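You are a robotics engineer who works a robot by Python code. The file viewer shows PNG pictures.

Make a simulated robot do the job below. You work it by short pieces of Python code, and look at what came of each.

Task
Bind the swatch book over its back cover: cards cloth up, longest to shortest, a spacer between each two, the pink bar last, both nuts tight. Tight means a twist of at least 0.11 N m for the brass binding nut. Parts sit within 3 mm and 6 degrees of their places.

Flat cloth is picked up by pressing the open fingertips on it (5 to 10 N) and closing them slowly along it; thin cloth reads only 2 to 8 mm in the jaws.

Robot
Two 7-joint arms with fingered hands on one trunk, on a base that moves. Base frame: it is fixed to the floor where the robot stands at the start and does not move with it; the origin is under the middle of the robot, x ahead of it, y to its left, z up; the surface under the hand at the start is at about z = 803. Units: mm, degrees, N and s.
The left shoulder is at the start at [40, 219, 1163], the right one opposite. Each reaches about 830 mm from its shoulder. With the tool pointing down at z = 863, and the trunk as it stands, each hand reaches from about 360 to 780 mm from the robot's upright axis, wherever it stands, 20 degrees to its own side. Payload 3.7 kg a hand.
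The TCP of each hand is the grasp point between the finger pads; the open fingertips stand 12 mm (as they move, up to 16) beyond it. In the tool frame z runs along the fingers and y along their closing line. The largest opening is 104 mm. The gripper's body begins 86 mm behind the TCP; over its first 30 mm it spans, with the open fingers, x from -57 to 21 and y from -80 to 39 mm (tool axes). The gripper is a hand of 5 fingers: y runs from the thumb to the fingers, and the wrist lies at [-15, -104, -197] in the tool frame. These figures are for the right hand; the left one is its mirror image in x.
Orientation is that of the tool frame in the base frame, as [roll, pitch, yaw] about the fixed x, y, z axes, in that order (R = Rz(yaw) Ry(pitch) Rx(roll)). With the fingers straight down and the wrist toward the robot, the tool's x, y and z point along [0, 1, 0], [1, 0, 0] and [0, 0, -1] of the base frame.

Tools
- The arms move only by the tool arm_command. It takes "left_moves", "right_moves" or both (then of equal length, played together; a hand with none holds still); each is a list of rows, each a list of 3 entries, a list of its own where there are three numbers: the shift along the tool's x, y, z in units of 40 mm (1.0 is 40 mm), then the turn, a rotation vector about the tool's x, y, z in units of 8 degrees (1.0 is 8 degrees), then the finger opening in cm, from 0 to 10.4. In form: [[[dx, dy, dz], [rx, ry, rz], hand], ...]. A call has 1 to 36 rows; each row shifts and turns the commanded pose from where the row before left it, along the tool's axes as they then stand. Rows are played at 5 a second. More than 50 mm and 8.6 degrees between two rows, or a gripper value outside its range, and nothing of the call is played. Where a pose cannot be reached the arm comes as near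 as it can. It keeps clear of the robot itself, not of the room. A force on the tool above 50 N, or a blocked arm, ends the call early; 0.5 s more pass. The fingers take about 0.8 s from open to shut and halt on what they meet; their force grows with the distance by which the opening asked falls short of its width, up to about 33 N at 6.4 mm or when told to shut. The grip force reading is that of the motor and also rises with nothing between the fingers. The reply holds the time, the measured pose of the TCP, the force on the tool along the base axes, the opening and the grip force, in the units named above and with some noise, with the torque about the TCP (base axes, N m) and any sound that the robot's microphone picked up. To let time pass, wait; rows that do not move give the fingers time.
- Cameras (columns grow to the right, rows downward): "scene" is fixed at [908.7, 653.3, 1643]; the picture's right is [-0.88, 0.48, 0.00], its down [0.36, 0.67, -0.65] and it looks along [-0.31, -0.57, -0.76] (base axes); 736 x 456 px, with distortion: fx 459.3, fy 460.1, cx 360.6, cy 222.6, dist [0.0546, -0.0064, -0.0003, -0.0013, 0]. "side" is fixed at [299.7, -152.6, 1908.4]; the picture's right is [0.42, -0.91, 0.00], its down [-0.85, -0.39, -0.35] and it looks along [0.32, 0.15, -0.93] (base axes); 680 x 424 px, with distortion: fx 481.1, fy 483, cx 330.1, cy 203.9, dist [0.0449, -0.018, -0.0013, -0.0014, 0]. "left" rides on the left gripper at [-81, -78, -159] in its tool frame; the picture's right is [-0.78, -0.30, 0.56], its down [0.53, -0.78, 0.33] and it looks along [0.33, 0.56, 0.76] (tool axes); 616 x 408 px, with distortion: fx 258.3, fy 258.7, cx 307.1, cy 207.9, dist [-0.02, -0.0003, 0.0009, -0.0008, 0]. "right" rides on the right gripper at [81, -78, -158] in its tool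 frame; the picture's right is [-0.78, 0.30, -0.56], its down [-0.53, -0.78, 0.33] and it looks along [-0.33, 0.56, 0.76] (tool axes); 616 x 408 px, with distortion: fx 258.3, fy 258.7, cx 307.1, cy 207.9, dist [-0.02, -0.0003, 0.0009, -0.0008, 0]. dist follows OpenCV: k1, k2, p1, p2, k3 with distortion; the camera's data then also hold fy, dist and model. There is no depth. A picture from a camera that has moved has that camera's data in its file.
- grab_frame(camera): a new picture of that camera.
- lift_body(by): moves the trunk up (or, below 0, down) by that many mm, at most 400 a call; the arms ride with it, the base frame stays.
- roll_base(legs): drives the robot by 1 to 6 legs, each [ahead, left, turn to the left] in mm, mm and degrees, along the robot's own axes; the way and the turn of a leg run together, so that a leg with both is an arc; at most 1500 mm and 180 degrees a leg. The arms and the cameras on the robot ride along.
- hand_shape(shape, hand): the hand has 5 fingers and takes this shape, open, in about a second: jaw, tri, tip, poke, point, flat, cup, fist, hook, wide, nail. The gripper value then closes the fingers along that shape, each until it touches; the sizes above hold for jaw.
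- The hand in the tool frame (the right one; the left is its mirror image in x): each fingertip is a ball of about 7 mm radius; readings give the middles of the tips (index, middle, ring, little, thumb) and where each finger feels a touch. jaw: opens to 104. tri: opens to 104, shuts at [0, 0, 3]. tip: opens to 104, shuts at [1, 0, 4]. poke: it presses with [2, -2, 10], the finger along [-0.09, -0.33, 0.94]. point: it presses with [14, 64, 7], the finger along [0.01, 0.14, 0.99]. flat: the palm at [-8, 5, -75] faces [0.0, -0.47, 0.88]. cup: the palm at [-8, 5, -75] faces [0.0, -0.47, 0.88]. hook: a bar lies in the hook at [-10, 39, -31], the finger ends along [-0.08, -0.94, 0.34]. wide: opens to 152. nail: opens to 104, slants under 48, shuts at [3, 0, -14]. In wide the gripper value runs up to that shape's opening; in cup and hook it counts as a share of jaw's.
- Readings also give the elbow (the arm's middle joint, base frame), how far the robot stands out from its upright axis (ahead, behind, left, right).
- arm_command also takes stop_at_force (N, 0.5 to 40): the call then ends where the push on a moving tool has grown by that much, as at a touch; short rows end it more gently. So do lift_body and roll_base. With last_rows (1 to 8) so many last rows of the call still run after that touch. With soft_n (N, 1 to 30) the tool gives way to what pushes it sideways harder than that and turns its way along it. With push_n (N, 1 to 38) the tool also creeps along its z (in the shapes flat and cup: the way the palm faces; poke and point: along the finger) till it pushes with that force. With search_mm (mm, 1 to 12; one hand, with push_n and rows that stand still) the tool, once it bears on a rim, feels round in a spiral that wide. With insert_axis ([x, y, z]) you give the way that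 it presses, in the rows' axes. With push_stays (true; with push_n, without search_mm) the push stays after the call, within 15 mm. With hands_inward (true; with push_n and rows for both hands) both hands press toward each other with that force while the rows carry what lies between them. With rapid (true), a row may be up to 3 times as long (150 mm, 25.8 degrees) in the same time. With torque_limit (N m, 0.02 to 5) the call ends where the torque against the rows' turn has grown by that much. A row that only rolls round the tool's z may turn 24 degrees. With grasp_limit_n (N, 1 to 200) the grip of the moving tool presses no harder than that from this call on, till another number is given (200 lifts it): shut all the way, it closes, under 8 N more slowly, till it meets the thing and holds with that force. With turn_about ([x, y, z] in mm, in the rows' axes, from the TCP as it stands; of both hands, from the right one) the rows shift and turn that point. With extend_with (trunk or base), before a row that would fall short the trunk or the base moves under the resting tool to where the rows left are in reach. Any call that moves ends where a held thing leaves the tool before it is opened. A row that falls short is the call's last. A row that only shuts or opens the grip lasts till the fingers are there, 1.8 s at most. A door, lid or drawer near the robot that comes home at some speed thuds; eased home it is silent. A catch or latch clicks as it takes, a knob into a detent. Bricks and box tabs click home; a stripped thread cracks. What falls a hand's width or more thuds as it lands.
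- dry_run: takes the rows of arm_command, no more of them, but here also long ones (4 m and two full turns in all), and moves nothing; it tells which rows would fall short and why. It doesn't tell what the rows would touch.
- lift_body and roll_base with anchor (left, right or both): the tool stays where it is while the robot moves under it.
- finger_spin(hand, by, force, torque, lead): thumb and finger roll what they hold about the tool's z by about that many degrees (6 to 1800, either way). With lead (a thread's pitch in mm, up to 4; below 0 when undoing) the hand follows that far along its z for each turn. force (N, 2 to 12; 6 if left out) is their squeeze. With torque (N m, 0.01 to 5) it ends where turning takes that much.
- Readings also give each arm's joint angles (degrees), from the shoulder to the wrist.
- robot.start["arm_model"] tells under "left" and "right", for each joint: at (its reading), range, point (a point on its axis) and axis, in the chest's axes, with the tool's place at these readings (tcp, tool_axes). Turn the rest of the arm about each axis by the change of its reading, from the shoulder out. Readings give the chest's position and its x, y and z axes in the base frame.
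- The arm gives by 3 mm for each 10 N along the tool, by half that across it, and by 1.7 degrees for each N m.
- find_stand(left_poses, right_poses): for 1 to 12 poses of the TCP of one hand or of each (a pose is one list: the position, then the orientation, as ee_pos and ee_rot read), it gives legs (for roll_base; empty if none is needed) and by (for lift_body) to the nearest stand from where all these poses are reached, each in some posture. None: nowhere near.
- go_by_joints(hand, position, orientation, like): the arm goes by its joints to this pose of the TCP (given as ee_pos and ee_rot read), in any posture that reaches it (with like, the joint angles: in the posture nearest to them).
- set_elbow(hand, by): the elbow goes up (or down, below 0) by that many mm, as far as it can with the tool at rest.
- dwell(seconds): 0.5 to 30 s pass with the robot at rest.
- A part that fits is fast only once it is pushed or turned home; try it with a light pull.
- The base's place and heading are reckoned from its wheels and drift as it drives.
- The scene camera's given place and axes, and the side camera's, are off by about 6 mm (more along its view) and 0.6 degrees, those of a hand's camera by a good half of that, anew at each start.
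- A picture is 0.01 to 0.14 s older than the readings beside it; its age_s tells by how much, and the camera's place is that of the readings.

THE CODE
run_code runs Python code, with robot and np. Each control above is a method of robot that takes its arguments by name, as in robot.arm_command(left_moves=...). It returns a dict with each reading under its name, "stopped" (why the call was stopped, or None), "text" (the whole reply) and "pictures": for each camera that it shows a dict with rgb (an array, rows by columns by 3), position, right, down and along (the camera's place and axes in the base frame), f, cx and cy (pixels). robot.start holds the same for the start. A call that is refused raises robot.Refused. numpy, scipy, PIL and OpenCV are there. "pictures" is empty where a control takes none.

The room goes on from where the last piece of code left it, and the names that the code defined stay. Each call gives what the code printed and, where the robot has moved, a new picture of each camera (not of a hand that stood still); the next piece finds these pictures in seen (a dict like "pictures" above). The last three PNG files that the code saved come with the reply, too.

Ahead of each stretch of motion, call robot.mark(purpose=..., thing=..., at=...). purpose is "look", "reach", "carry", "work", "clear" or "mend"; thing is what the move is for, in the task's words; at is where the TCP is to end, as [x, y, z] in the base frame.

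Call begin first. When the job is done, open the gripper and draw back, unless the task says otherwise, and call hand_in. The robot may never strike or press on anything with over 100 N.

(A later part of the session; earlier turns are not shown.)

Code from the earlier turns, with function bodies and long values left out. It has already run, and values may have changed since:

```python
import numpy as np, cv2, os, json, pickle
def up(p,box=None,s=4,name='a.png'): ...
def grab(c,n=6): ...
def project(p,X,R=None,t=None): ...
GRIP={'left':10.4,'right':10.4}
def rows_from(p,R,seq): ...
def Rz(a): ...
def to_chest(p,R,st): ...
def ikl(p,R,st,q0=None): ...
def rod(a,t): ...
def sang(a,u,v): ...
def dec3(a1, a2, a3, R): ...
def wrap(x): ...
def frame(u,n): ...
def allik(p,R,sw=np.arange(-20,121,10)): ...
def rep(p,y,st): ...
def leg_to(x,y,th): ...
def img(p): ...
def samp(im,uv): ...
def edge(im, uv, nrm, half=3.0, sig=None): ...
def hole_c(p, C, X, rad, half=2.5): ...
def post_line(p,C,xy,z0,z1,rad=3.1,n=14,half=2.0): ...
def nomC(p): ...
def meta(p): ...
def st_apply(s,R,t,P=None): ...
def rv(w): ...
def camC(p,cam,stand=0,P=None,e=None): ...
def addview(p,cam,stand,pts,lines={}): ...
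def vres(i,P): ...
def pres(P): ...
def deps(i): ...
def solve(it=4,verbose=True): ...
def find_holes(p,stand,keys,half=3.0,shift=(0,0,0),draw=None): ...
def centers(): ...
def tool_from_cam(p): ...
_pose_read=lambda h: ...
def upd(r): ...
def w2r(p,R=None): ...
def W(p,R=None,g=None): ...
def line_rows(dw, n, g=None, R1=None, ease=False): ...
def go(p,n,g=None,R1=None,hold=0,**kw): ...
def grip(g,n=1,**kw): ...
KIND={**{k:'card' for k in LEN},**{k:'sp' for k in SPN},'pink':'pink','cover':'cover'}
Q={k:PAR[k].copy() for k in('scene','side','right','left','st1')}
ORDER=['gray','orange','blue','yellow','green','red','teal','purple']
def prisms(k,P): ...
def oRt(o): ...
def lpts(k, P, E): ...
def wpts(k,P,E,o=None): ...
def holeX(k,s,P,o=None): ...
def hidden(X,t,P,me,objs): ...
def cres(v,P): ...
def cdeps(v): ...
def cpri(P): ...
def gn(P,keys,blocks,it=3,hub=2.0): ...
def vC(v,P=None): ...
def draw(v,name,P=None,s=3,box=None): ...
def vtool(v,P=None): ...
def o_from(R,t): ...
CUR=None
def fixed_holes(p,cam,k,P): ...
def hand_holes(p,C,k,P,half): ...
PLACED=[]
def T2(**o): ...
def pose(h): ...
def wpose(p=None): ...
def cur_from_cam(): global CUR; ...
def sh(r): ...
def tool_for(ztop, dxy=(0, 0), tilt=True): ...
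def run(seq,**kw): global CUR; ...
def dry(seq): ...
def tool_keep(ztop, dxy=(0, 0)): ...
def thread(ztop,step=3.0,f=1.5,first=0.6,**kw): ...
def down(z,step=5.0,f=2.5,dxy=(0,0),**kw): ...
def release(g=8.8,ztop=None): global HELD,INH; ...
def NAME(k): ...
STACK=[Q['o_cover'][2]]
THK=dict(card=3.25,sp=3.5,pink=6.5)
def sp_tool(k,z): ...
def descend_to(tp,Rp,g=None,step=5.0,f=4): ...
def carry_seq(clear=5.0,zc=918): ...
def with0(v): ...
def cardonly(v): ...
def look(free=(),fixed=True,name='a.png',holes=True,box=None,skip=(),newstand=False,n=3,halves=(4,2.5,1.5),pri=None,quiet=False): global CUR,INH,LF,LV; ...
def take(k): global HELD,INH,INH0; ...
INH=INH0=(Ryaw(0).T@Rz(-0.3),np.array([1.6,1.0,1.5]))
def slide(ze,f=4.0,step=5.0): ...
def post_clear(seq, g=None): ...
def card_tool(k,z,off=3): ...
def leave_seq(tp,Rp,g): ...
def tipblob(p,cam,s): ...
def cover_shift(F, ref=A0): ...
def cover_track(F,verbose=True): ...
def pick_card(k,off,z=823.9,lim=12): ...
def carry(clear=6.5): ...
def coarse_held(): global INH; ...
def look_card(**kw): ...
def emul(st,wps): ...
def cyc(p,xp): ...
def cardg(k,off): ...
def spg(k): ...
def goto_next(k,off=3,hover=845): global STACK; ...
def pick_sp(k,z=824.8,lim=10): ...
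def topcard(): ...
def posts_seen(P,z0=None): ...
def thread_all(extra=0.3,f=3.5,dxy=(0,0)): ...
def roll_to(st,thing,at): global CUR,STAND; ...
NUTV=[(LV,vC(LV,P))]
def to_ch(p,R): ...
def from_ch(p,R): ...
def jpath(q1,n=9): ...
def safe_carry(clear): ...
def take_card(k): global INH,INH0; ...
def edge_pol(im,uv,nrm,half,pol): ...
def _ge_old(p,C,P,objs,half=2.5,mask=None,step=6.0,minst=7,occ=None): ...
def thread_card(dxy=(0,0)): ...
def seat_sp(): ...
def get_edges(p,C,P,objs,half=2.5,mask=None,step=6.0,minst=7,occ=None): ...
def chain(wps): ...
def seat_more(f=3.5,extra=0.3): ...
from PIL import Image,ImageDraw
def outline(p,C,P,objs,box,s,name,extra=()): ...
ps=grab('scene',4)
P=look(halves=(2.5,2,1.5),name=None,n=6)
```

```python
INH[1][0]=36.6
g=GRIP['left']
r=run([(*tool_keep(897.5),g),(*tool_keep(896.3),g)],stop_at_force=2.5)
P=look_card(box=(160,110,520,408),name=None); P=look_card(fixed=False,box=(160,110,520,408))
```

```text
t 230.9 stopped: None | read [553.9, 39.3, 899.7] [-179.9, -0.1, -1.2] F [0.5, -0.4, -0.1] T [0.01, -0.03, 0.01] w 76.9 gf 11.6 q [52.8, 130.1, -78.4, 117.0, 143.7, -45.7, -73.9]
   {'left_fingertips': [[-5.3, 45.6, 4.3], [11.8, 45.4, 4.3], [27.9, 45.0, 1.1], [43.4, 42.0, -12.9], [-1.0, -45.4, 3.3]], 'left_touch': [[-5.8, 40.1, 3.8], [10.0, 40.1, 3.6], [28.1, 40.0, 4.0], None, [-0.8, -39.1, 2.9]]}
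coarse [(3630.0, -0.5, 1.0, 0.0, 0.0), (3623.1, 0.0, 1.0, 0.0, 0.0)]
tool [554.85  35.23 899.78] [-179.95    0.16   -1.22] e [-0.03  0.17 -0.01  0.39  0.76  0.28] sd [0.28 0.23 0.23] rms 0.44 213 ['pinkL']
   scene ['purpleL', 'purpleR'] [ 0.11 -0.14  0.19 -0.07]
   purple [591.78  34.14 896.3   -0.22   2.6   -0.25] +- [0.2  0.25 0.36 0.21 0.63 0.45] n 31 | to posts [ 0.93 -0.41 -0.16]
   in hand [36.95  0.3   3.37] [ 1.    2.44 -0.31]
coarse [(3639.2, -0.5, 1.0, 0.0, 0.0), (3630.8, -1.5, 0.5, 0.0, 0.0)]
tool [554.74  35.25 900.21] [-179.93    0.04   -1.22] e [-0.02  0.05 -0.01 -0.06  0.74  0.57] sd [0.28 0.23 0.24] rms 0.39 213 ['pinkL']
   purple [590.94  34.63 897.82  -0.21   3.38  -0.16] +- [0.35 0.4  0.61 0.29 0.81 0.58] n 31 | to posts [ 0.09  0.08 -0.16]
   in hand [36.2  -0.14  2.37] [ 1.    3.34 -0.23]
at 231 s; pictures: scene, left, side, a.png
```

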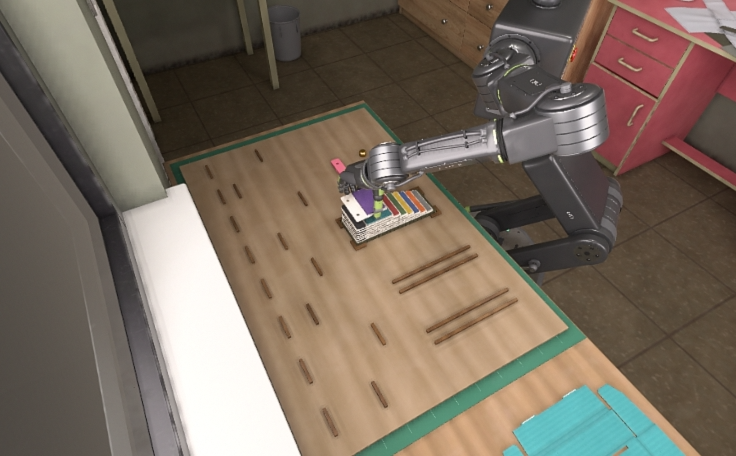

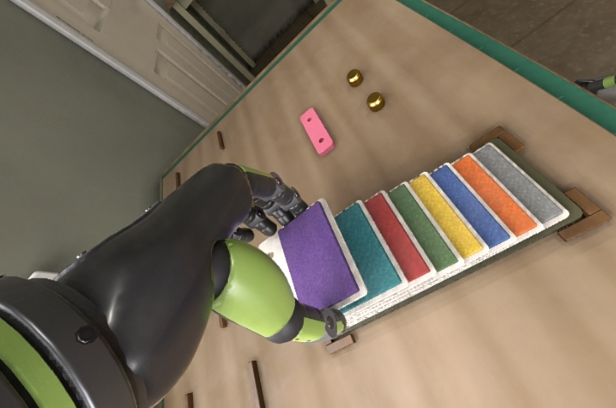

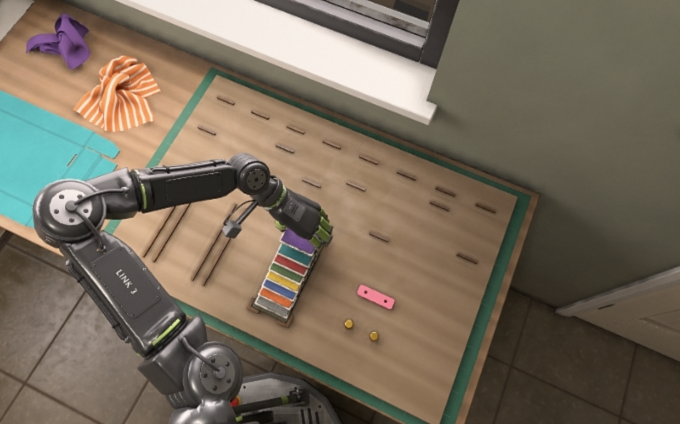

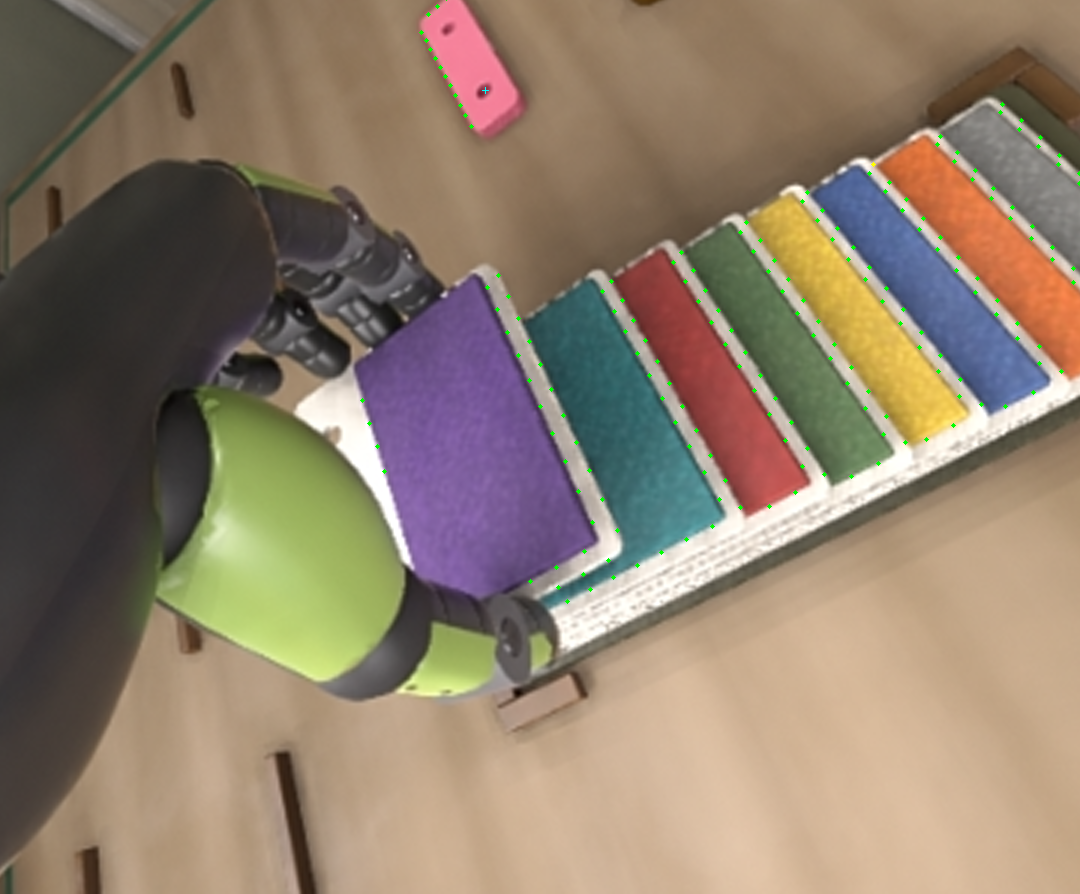

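```python
INH[1][:]=[36.5,0.05,2.9]; print(STACK[-1])
ok=thread_card((-0.1,0.0))
print(ok,'gap',Q['o_purple'][2]-STACK[-1]-3.2)
```

```text
870.1
t 232.6 stopped: None | read [552.7, 38.7, 884.3] [-179.9, -0.2, -1.2] F [0.0, 0.1, 0.6] T [-0.03, -0.04, 0.01] w 77.7 gf 12.1 q [53.4, 129.0, -81.2, 117.2, 142.9, -43.6, -75.0]
   {'left_fingertips': [[-6.4, 45.6, 4.6], [11.8, 45.4, 4.3], [27.9, 45.0, 1.1], [43.4, 42.0, -12.9], [-0.8, -45.2, 3.1]], 'left_touch': [[-7.6, 41.0, 3.8], [11.1, 41.0, 4.5], [27.7, 41.2, 2.8], None, [0.0, -38.5, 2.8]]}
coarse [(3489.0, -2.5, 0.0, 0.0, 0.0), (3485.3, -2.0, 0.0, 0.0, 0.0)]
tool [553.2   35.56 884.23] [-180.      0.02   -1.26] e [ 0.08  0.09 -0.   -0.8   0.18  0.66] sd [0.27 0.23 0.24] rms 0.36 208 ['pinkL']
   purple [589.54  34.26 883.48  -1.18   0.74  -0.2 ] +- [0.32 0.39 0.62 0.28 0.88 0.58] n 31 | to posts [-1.31 -0.29 -1.12]
   in hand [36.36  0.5   0.74] [ 0.08  0.72 -0.2 ]
CHECK threading
False gap 10.175004541359545
at 233 s; pictures: scene, left, side, a.png, b.png
```

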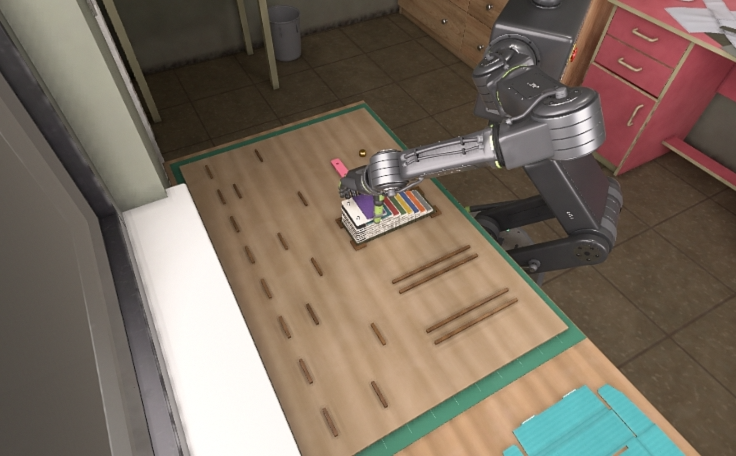

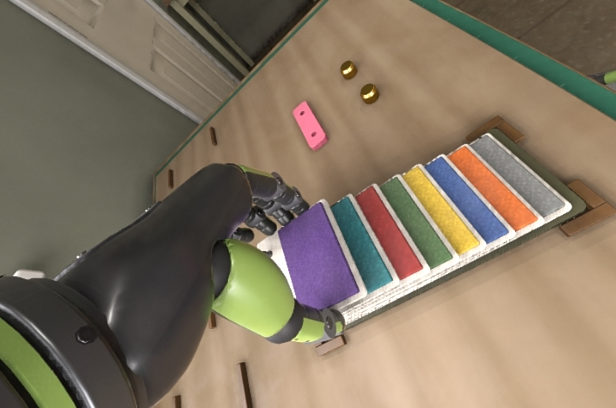

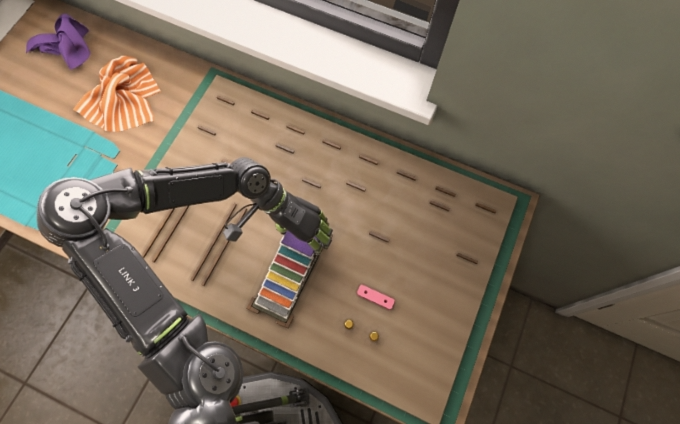

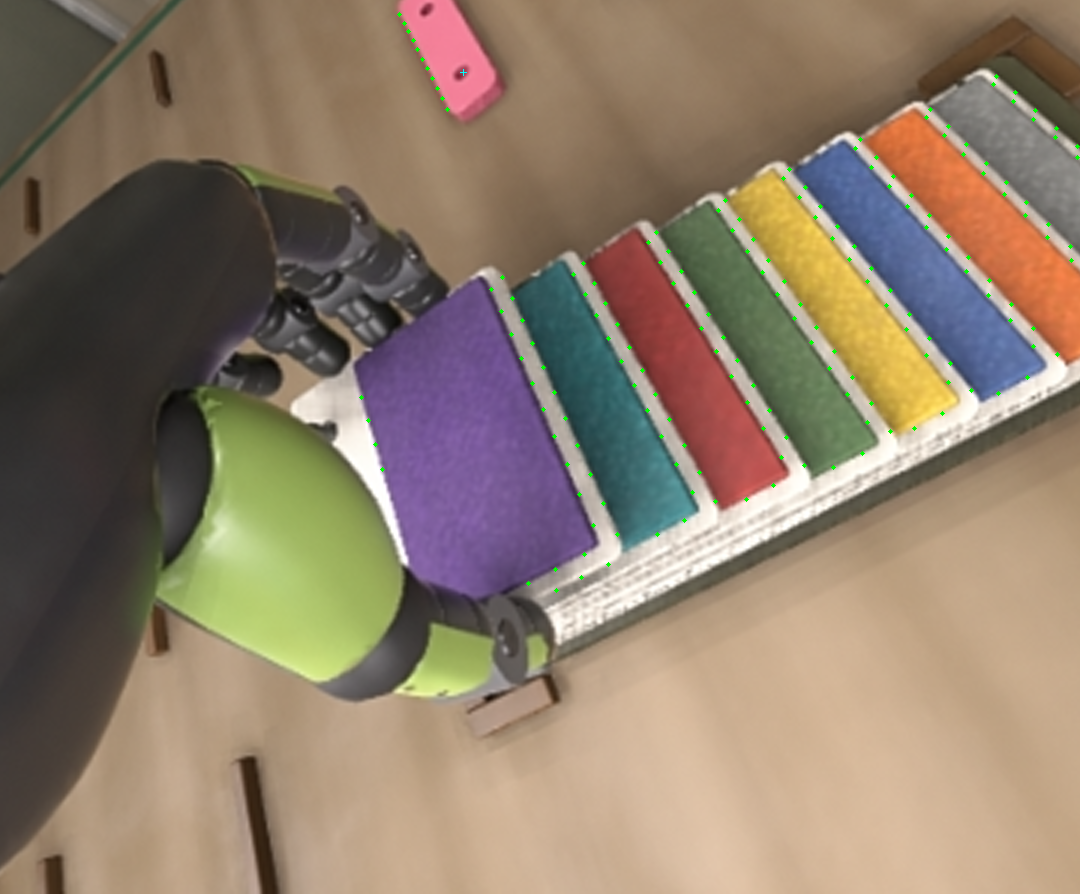

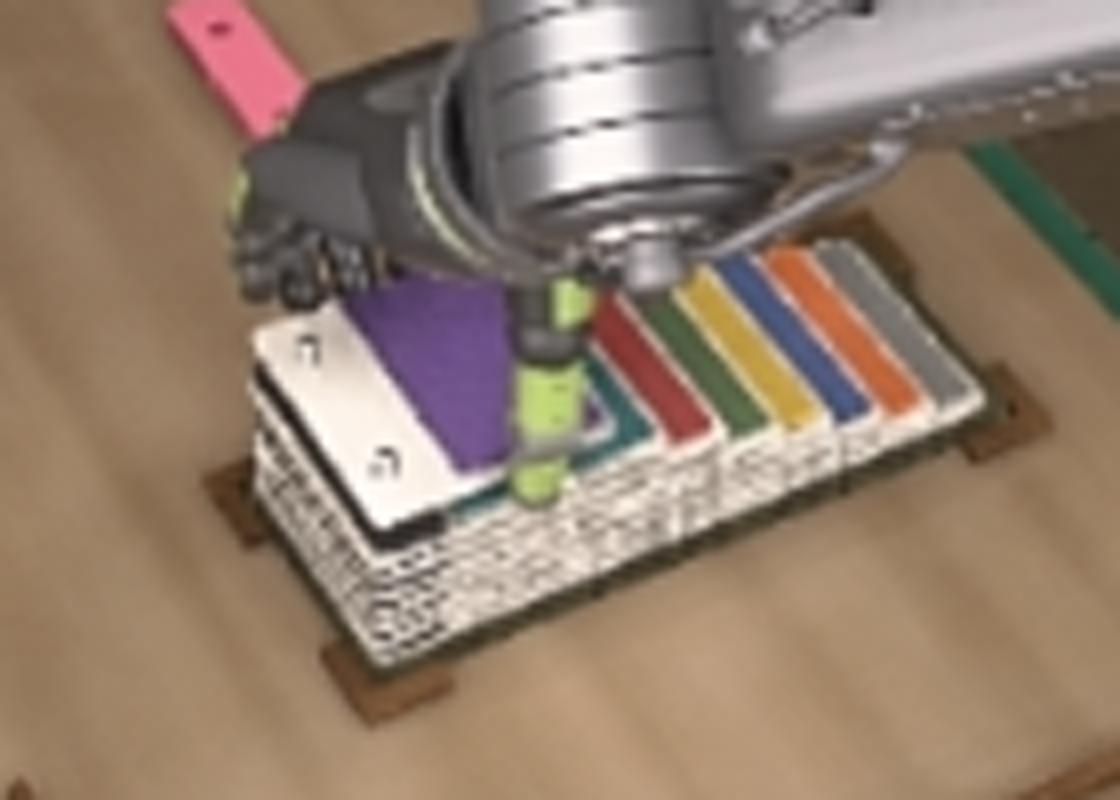

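```python
t,R=CUR;g=GRIP['left'];R2=Rz(0.6)@R
zs=np.linspace(t[2],STACK[-1]+3.2+1.2,4)[1:]
r=run([(np.r_[t[0]+0.8,t[1]-0.1,z],R2,g) for z in zs],stop_at_force=3)
P=look_card(fixed=False,box=(160,110,520,408));up(LF['scene'],(310,160,450,260),8,'b.png');print('gap',Q['o_purple'][2]-STACK[-1]-3.2); NUTV.append((LV,vC(LV,P)))
```

```text
t 233.6 stopped: None | read [554.6, 38.8, 874.4] [179.8, 0.0, -0.4] F [0.7, -0.3, 0.3] T [0.0, 0.0, 0.02] w 78.5 gf 12.1 q [53.6, 128.1, -82.8, 117.0, 142.5, -41.9, -75.1]
   {'left_fingertips': [[-6.6, 44.2, 3.7], [11.8, 45.4, 4.3], [27.5, 45.7, -0.3], [43.4, 42.0, -12.9], [-0.8, -45.2, 3.1]], 'left_touch': [[-6.3, 40.5, 4.6], [10.3, 39.9, 3.9], [26.4, 39.9, 2.9], None, [0.1, -39.0, 2.6]]}
coarse [(3753.9, -0.5, 0.0, 0.0, -1.0), (3752.0, -1.0, 0.0, 0.0, -1.0)]
tool [554.44  34.94 875.06] [179.99   0.04  -0.49] e [ 0.    0.18 -0.08  0.23 -0.18  0.91] sd [0.26 0.21 0.23] rms 0.39 208 ['pinkL']
   purple [590.71  34.56 873.47   0.25   1.3   -0.19] +- [0.32 0.39 0.62 0.28 0.87 0.58] n 31 | to posts [-0.14  0.01  0.31]
   in hand [36.28  0.07  1.56] [ 0.74  1.26 -0.19]
gap 0.1720907666928495
at 234 s; pictures: scene, left, side, a.png, b.png
```

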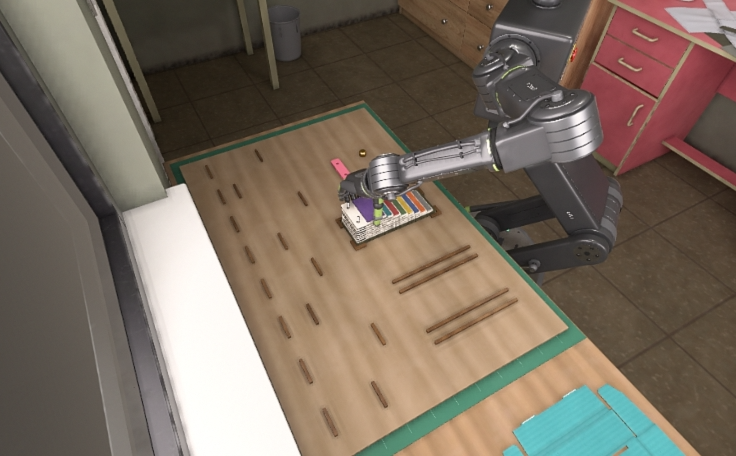

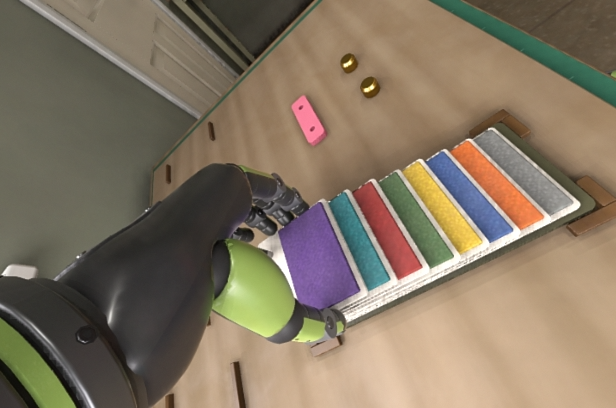

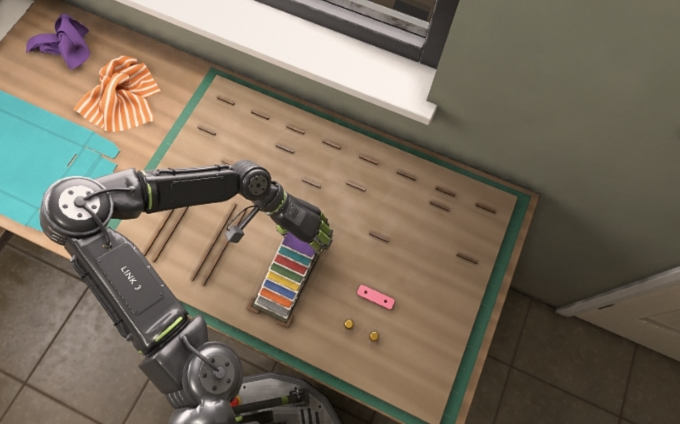

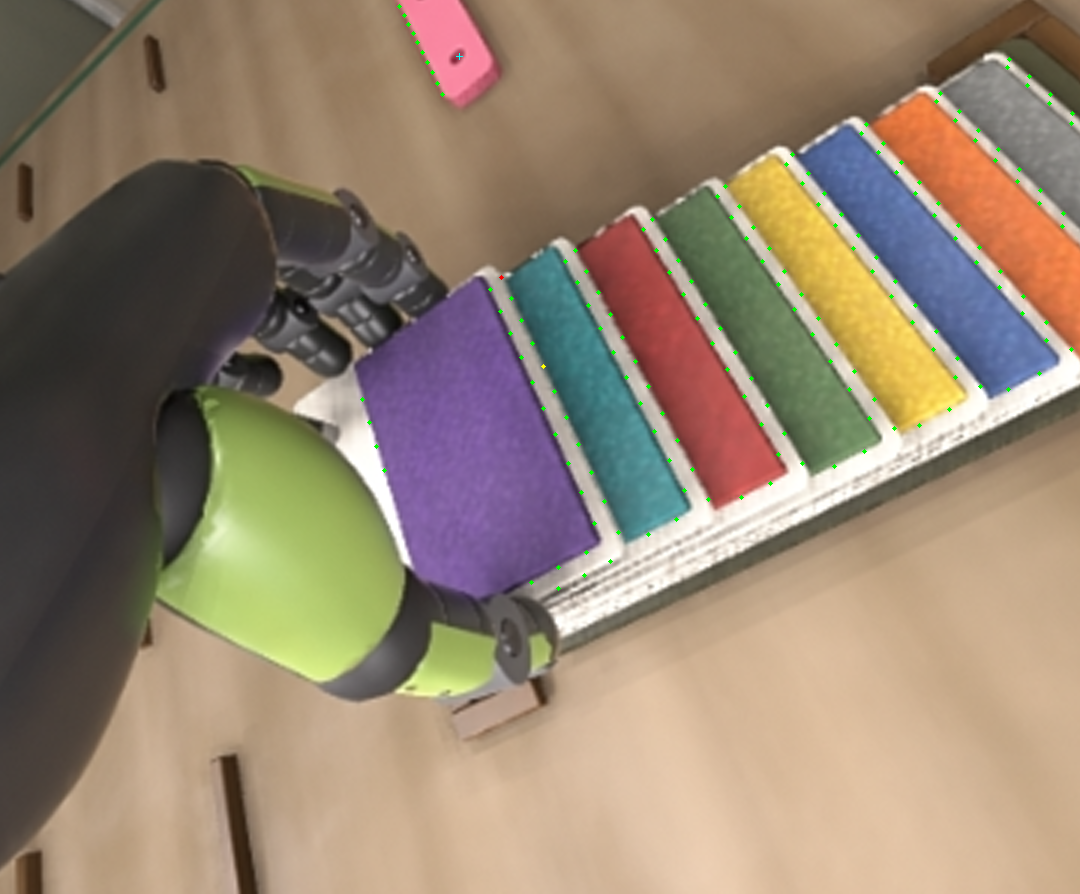

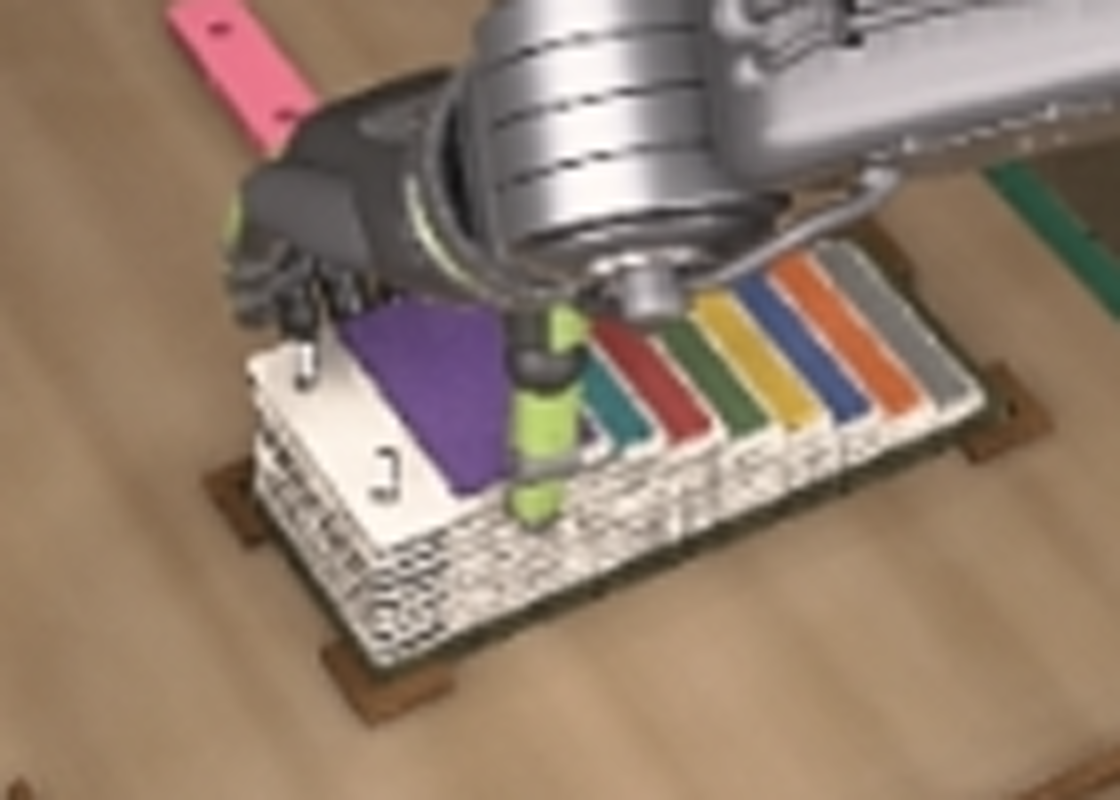

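```python
tp,Rp=sp_tool('pink',842)
seq=leave_seq(tp,Rp,9.6);seq=[(p,R,8.9 if i<2 else 9.6) for i,(p,R,_) in enumerate(seq)]
pc=post_clear(seq);txt=robot.dry_run(left_moves=rows_from(*CUR,seq+[(*sp_tool('pink',822),9.6)]))['text'].split('left fingertips')[0].strip();print(pc,txt);print(np.array([s[0] for s in seq]).round())
if pc>4 and txt.startswith('every'):
    release(8.9,873.5)
    robot.mark(purpose='reach',thing='pink bar',at=[float(x) for x in sp_tool('pink',823)[0]]);run(seq)
    P=look(halves=(6,4,2.5,1.5),n=6); NUTV.append((LV,vC(LV,P)))
    outline(LV['full'],vC(LV,P),P,['pink'],(240,130,440,370),5,'b.png',extra=[holeX('pink',s,P) for s in 'LR'])
```

```text
16.6 every row is in reach
[[ 554.   35.  882.]
 [ 551.   35.  898.]
 [ 534.   25.  905.]
 [ 531.   -8.  897.]
 [ 529.  -40.  889.]
 [ 527.  -72.  882.]
 [ 525. -104.  874.]
 [ 523. -137.  864.]
 [ 520. -156.  850.]
 [ 518. -165.  842.]]
t 234.8 stopped: None | read [554.6, 38.9, 874.5] [179.8, 0.0, -0.4] F [0.1, 0.5, 0.3] T [-0.02, -0.01, 0.01] w 89.1 gf 0.0 q [53.6, 128.1, -82.8, 117.0, 142.5, -41.9, -75.0]
   {'left_mean force': [-0.1, -0.17, 0.13], 'left_fingertips': [[-6.6, 51.1, 3.5], [11.0, 51.2, 3.8], [26.7, 51.3, -0.4], [41.2, 48.7, -15.4], [0.1, -52.9, 3.5]]}
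t 237.8 stopped: None | read [520.0, -161.4, 841.4] [-179.9, -0.1, 0.1] F [0.3, 0.9, -0.6] T [0.02, -0.04, 0.0] w 96.9 gf 0.1 q [10.0, 101.9, -32.0, 124.9, 91.8, -28.6, -6.9]
   {'left_fingertips': [[-6.4, 53.2, 3.6], [11.5, 55.2, 4.5], [27.8, 55.1, 0.7], [43.6, 53.0, -17.5], [-0.4, -56.3, 3.0]]}
tool [ 518.52 -165.81  840.78] [179.99  -0.07   0.17] e [-0.04  0.01 -0.06 -0.72 -0.6   0.49] sd [0.47 0.4  0.54] rms 0.77 12 ['pinkL', 'pinkR']
at 238 s; pictures: scene, left, side, a.png, b.png
```

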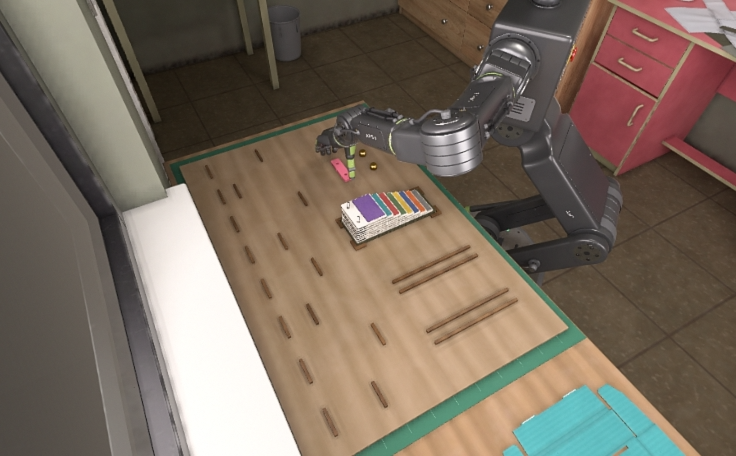

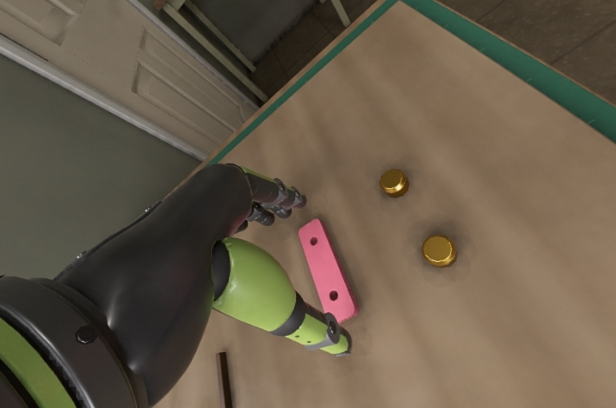

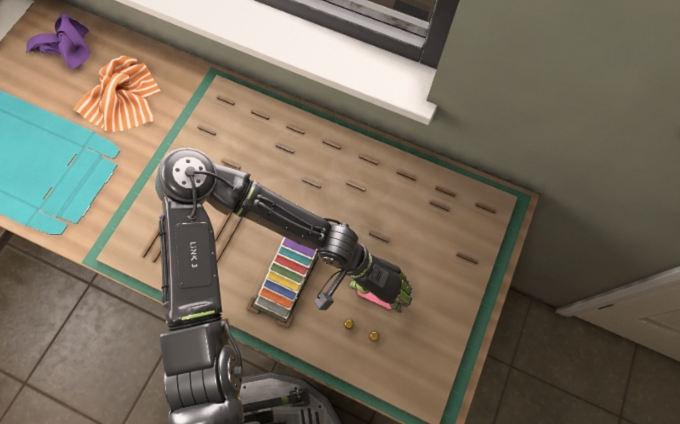

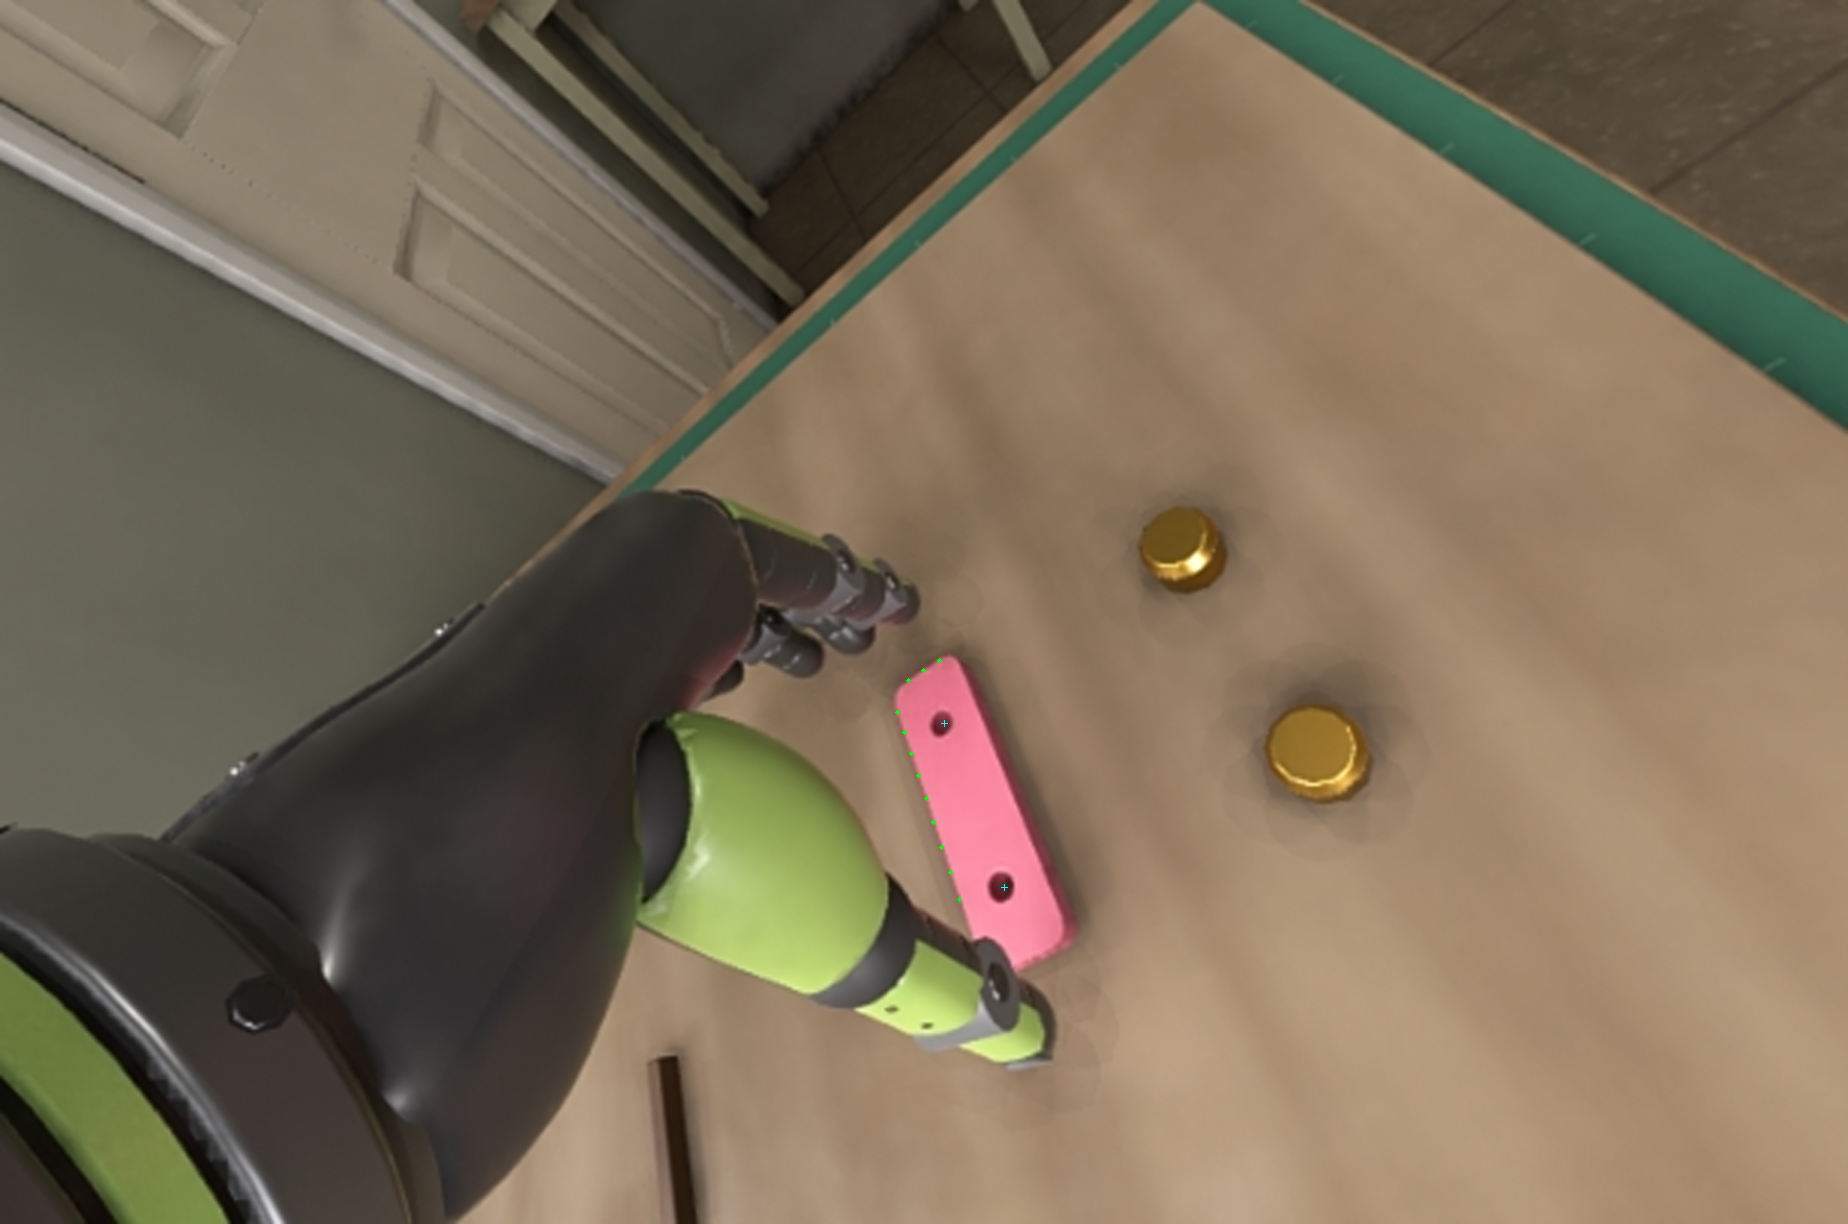

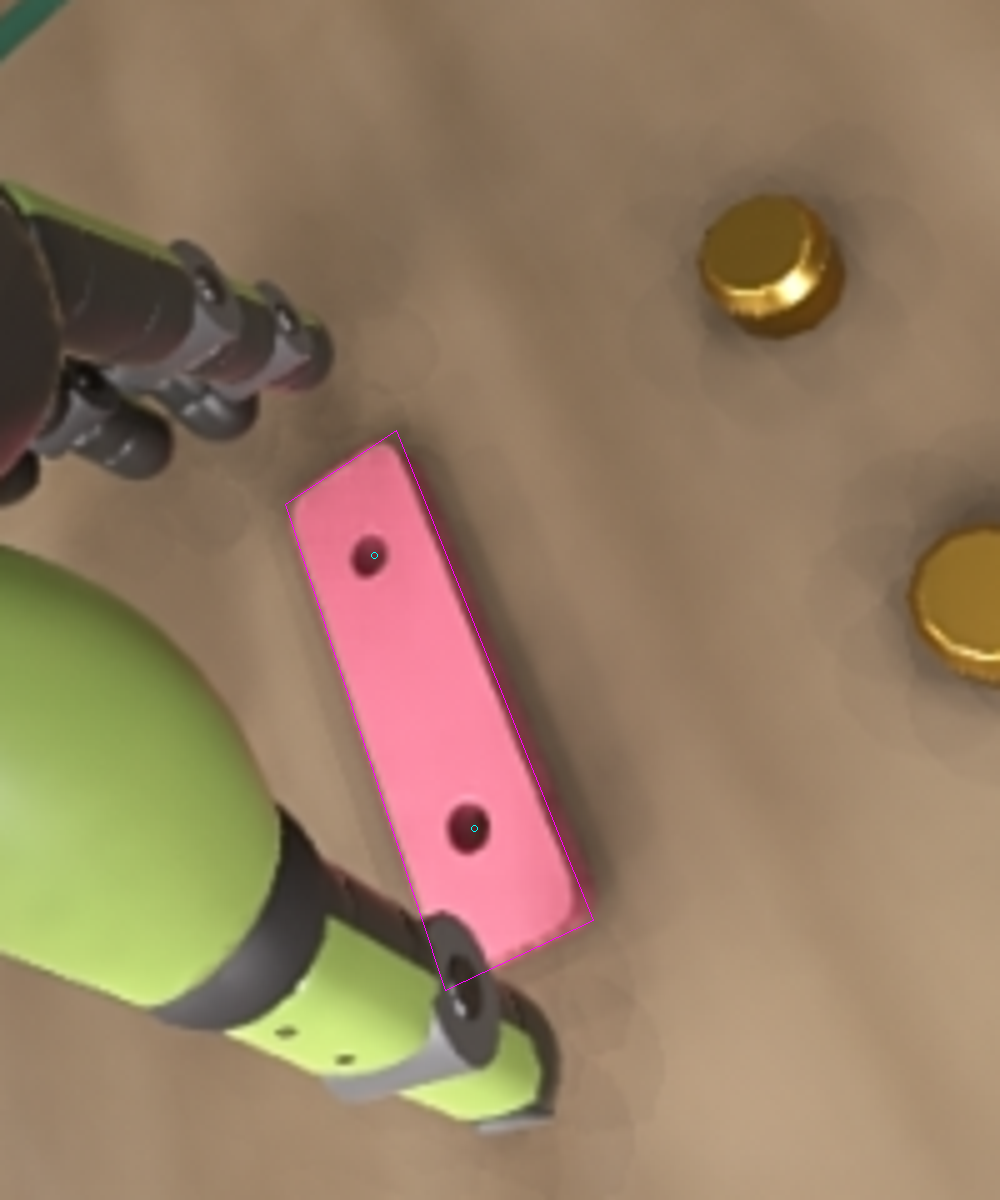

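```python
from scipy import ndimage as ndi
from scipy.optimize import least_squares
def edge_on(p,C,X,Nn,g,half=1.6,sign=-1,minst=6):
    # X: 3D points, Nn: 3D outward normals; strongest step of sign along the normal in image g
    u=project(p,X,*C);n=project(p,X+Nn*0.2,*C)-u;n/=np.linalg.norm(n,axis=1)[:,None]
    ts=np.arange(-half-1,half+1.01,0.1);S=u[:,None]+n[:,None]*ts[None,:,None]
    pr=ndi.map_coordinates(g,[S[...,1],S[...,0]],order=3);d=np.gradient(ndi.gaussian_filter1d(pr,4,axis=1),0.1,axis=1)*sign
    m=np.abs(ts)<=half;i=np.argmax(np.where(m,d,-1e9),1);st=d[np.arange(len(X)),i];ok=(st>minst)&(np.abs(ts[i])<half-0.05)
    return u+n*ts[i][:,None],n,ok,st
def pink_pts(s):
    hw,hl,rh,sp=s;X=[];N=[];K=[]
    for y in np.linspace(-36,36,19):
        for sx in (1,-1): X.append([sx*hw,y,0]);N.append([sx,0,0]);K.append(0)
    for x in np.linspace(-7,7,6):
        for sy in (1,-1): X.append([x,sy*hl,0]);N.append([0,sy,0]);K.append(1)
    for sy in (1,-1):
        for a in np.linspace(0,2*np.pi,20,endpoint=False):
            X.append([rh*np.cos(a),sy*sp/2+rh*np.sin(a),0]);N.append([-np.cos(a),-np.sin(a),0]);K.append(2)
    return np.array(X,float),np.array(N,float),np.array(K)
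def fit_pink(v,C,o,s,free_s=False,sig=(3,3,.3,3,.3,.3),o0=None,halves=(2.5,1.5,1.2),name='b.png',bad=None):
    p=v['full'];I=img(p).astype(float);g=I[...,0]*0.5+I[...,2]*0.5;o=o.copy();s=np.array(s,float);o0=o.copy() if o0 is None else o0
    for h in halves:
        R,t=oRt(o);X,N,K=pink_pts(s);W=X@R.T+t;uv,n,ok,st=edge_on(p,C,W,N@R.T,g,h,minst=12)
        ui=project(p,W-(N@R.T)*1.8,*C);col=np.array([ndi.map_coordinates(I[...,c],[ui[:,1],ui[:,0]],order=1) for c in range(3)]).T
        ok&=(col[:,0]>150)&(col[:,0]>col[:,1]*1.35)
        uo=project(p,W+(N@R.T)*2.0,*C);co=np.array([ndi.map_coordinates(I[...,c],[uo[:,1],uo[:,0]],order=1) for c in range(3)]).T
        ok&=(K==2)|((co[:,0]>co[:,1]*1.1)&(co[:,0]>85))
        if bad is not None: ok&=~bad(X,K)
        def f(x):
            oo=x[:6];ss=np.r_[x[6:],s[3]] if free_s else s;R,t=oRt(oo);W=pink_pts(ss)[0]@R.T+t
            return np.r_[((project(p,W,*C)-uv)*n).sum(1)[ok]/0.3,(oo-o0)/np.array(sig)]
        r=least_squares(f,np.r_[o,s[:3]] if free_s else o,loss='soft_l1');o=r.x[:6]
        if free_s: s[:3]=r.x[6:]
    res=r.fun[:ok.sum()]*0.3;sd=np.sqrt(np.diag(np.linalg.inv(r.jac.T@r.jac)))
    print('pink',o.round(2),s.round(2),'sd',sd.round(2),'n',[(ok&(K==k)).sum() for k in range(3)],'rms',res.std().round(2))
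    if name:
        c=uv[ok].mean(0).astype(int);box=(c[0]-55,c[1]-75,c[0]+55,c[1]+75);sc=8
        im=Image.fromarray(p['rgb']).crop(box).resize((110*sc,150*sc),Image.BICUBIC);d=ImageDraw.Draw(im)
        for u,e in zip((uv[ok]-box[:2]+.5)*sc,res): d.ellipse([u[0]-2,u[1]-2,u[0]+2,u[1]+2],fill=(0,255,0) if abs(e)<.4 else (255,255,0))
        im.save(name)
    return o,s
o,s=fit_pink(LV,vC(LV,P),Q['o_pink'],[12,42,3.6,48.05],True,sig=(3,3,3,3,.1,.1))
o2,s2=fit_pink(LV,vC(LV,P),Q['o_pink'],[12,42,3.6,48.05],True,sig=(3,3,.1,3,.1,.1),name=None)
print(Q['o_pink'])
```

```text
pink [ 521.49 -165.05  819.97    0.28    0.      0.01] [12.09 42.53  3.57 48.05] sd [0.22 0.19 0.47 0.11 0.1  0.1  0.06 0.18 0.04] n [np.int64(36), np.int64(11), np.int64(40)] rms 0.24
pink [ 521.49 -165.06  819.96    0.27    0.      0.01] [12.09 42.53  3.57 48.05] sd [0.06 0.07 0.1  0.1  0.1  0.1  0.05 0.15 0.04] n [np.int64(36), np.int64(11), np.int64(40)] rms 0.24
[ 520.53125613 -164.65722863  819.95885613    0.10507755   -0.0000058    -0.00001111]
at 238 s; pictures: b.png
```

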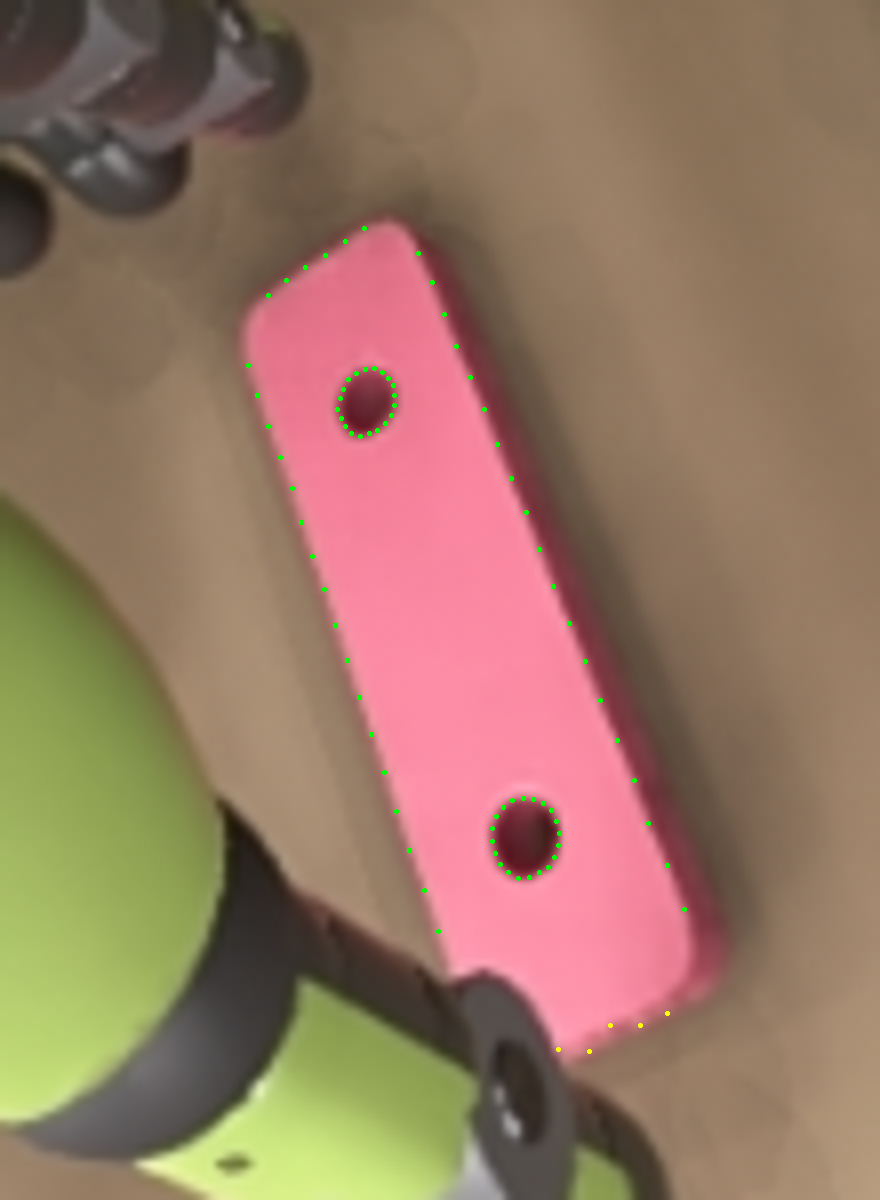

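```python
Q['o_pink'][:]=o2; Q['o_pink'][4:]=0; Q['s_pink'][:]=[12.1,12.1,42.2,8.2]; SP=np.array([12.09,42.2,3.57,48.05])
p=LV['full'];C=vC(LV,P);I=img(p);g=I[...,0]-I[...,1]
R,t=oRt(Q['o_pink'])
for dz in (6,7,8,9,10):
    X=np.array([[-12.09,y,-dz] for y in np.linspace(-30,30,13)])@R.T+t
    uv,n,ok,st=edge_on(p,C,X,np.tile([0,0,-1.],(13,1)),g,2.5,minst=3)
    print(dz,((uv-project(p,X,*C))*n).sum(1)[ok].mean().round(2))
from scipy.spatial import ConvexHull
def nut_sil(p,C,c,zb,r,h,ch,n=28):
    a=np.linspace(0,2*np.pi,72,endpoint=False);cir=lambda r,z:np.c_[c[0]+r*np.cos(a),c[1]+r*np.sin(a),np.full(72,z)]
    U=project(p,np.vstack([cir(r,zb),cir(r,zb+h-ch),cir(r-ch,zb+h)]),*C);th=np.linspace(0,2*np.pi,n,endpoint=False);N=np.c_[np.cos(th),np.sin(th)]
    return U,N
def sil_edges(p,C,c,zb,s,half):
    U,N=nut_sil(p,C,c,zb,*s);u=U[np.argmax(U@N.T,0)];I=img(p);g=I[...,2]/(I[...,0]+I[...,1]+20)*300
    ts=np.arange(-half-1,half+1.01,0.1);S=u[:,None]+N[:,None]*ts[None,:,None]
    g=I[...,2]
    pr=ndi.map_coordinates(g,[S[...,1],S[...,0]],order=3);d=np.gradient(ndi.gaussian_filter1d(pr,4,axis=1),0.1,axis=1);m=np.abs(ts)<=half
    i=np.argmax(np.where(m,d,-1e9),1);st=d[np.arange(len(u)),i];return u+N*ts[i][:,None],N,(st>6)&(np.abs(ts[i])<half-.05)
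VS=[(v['full'],C_) for v,C_ in NUTV]+[(q,camC(q,c,0,Q)) for c in ('scene','side') for q in [grab(c,6)]]
x=np.array([439.5,-135,439,-196,10,14,1.5,811.7])
for half in (4,2.5,1.5,1.2):
    ED=[[sil_edges(p,C,x[2*j:2*j+2],x[7],x[4:7],half if i<len(NUTV) else min(half,1.5)) for j in (0,1)] for i,(p,C) in enumerate(VS)]
    def f(x):
        r=[]
        for i,(p,C) in enumerate(VS):
            for j in (0,1):
                uv,N,ok=ED[i][j];U,_=nut_sil(p,C,x[2*j:2*j+2],x[7],*x[4:7]);r.append((((U@N.T).max(0)-(uv*N).sum(1)))[ok]/0.4)
        return np.r_[np.concatenate(r),(x[7]-811.7)/0.3]
    r=least_squares(f,x,loss='soft_l1');x=r.x;print(x.round(2),(r.fun.std()*0.4).round(2),len(r.fun))
W=Image.new('RGB',(300*len(VS),600))
for i,(p,C) in enumerate(VS):
    for j in (0,1):
        U,N=nut_sil(p,C,x[2*j:2*j+2],x[7],*x[4:7]);c=U.mean(0).round().astype(int);hs=25 if np.ptp(U[:,0])>22 else 15;sc=150/hs;box=(c[0]-hs,c[1]-hs,c[0]+hs,c[1]+hs)
        im=Image.fromarray(p['rgb']).crop(box).resize((300,300),Image.BICUBIC);d=ImageDraw.Draw(im);H=U[ConvexHull(U).vertices];H=np.vstack([H,H[:1]])
        d.line([tuple(u) for u in (H-box[:2]+.5)*sc],fill=(0,255,255));W.paste(im,(300*i,300*j))
W.save('b.png');NX=x.copy()
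```

```text
6 0.77
7 -0.03
8 -0.62
9 -1.22
10 -1.75
[ 440.85 -134.76  441.04 -194.66    9.41   13.18    1.18  812.71] 0.64 386
[ 440.96 -134.69  441.14 -194.63    9.48   13.2     1.07  812.75] 0.49 376
[ 440.97 -134.69  441.14 -194.59    9.5    13.13    1.04  812.81] 0.47 376
[ 440.97 -134.59  441.12 -194.54    9.56   12.99    1.04  812.93] 0.46 380
at 238 s; pictures: none, as the robot has not moved
```

```python
print(W.size); W2=Image.new('RGB',(1200,1200))
W2.paste(W.crop((0,0,1200,600)),(0,0));W2.paste(W.crop((1200,0,2400,600)),(0,600));W2.save('c.png')
THK['pink']=7.0;Q['s_pink'][3]=7.0
```

```text
(2100, 600)
at 238 s; pictures: c.png
```

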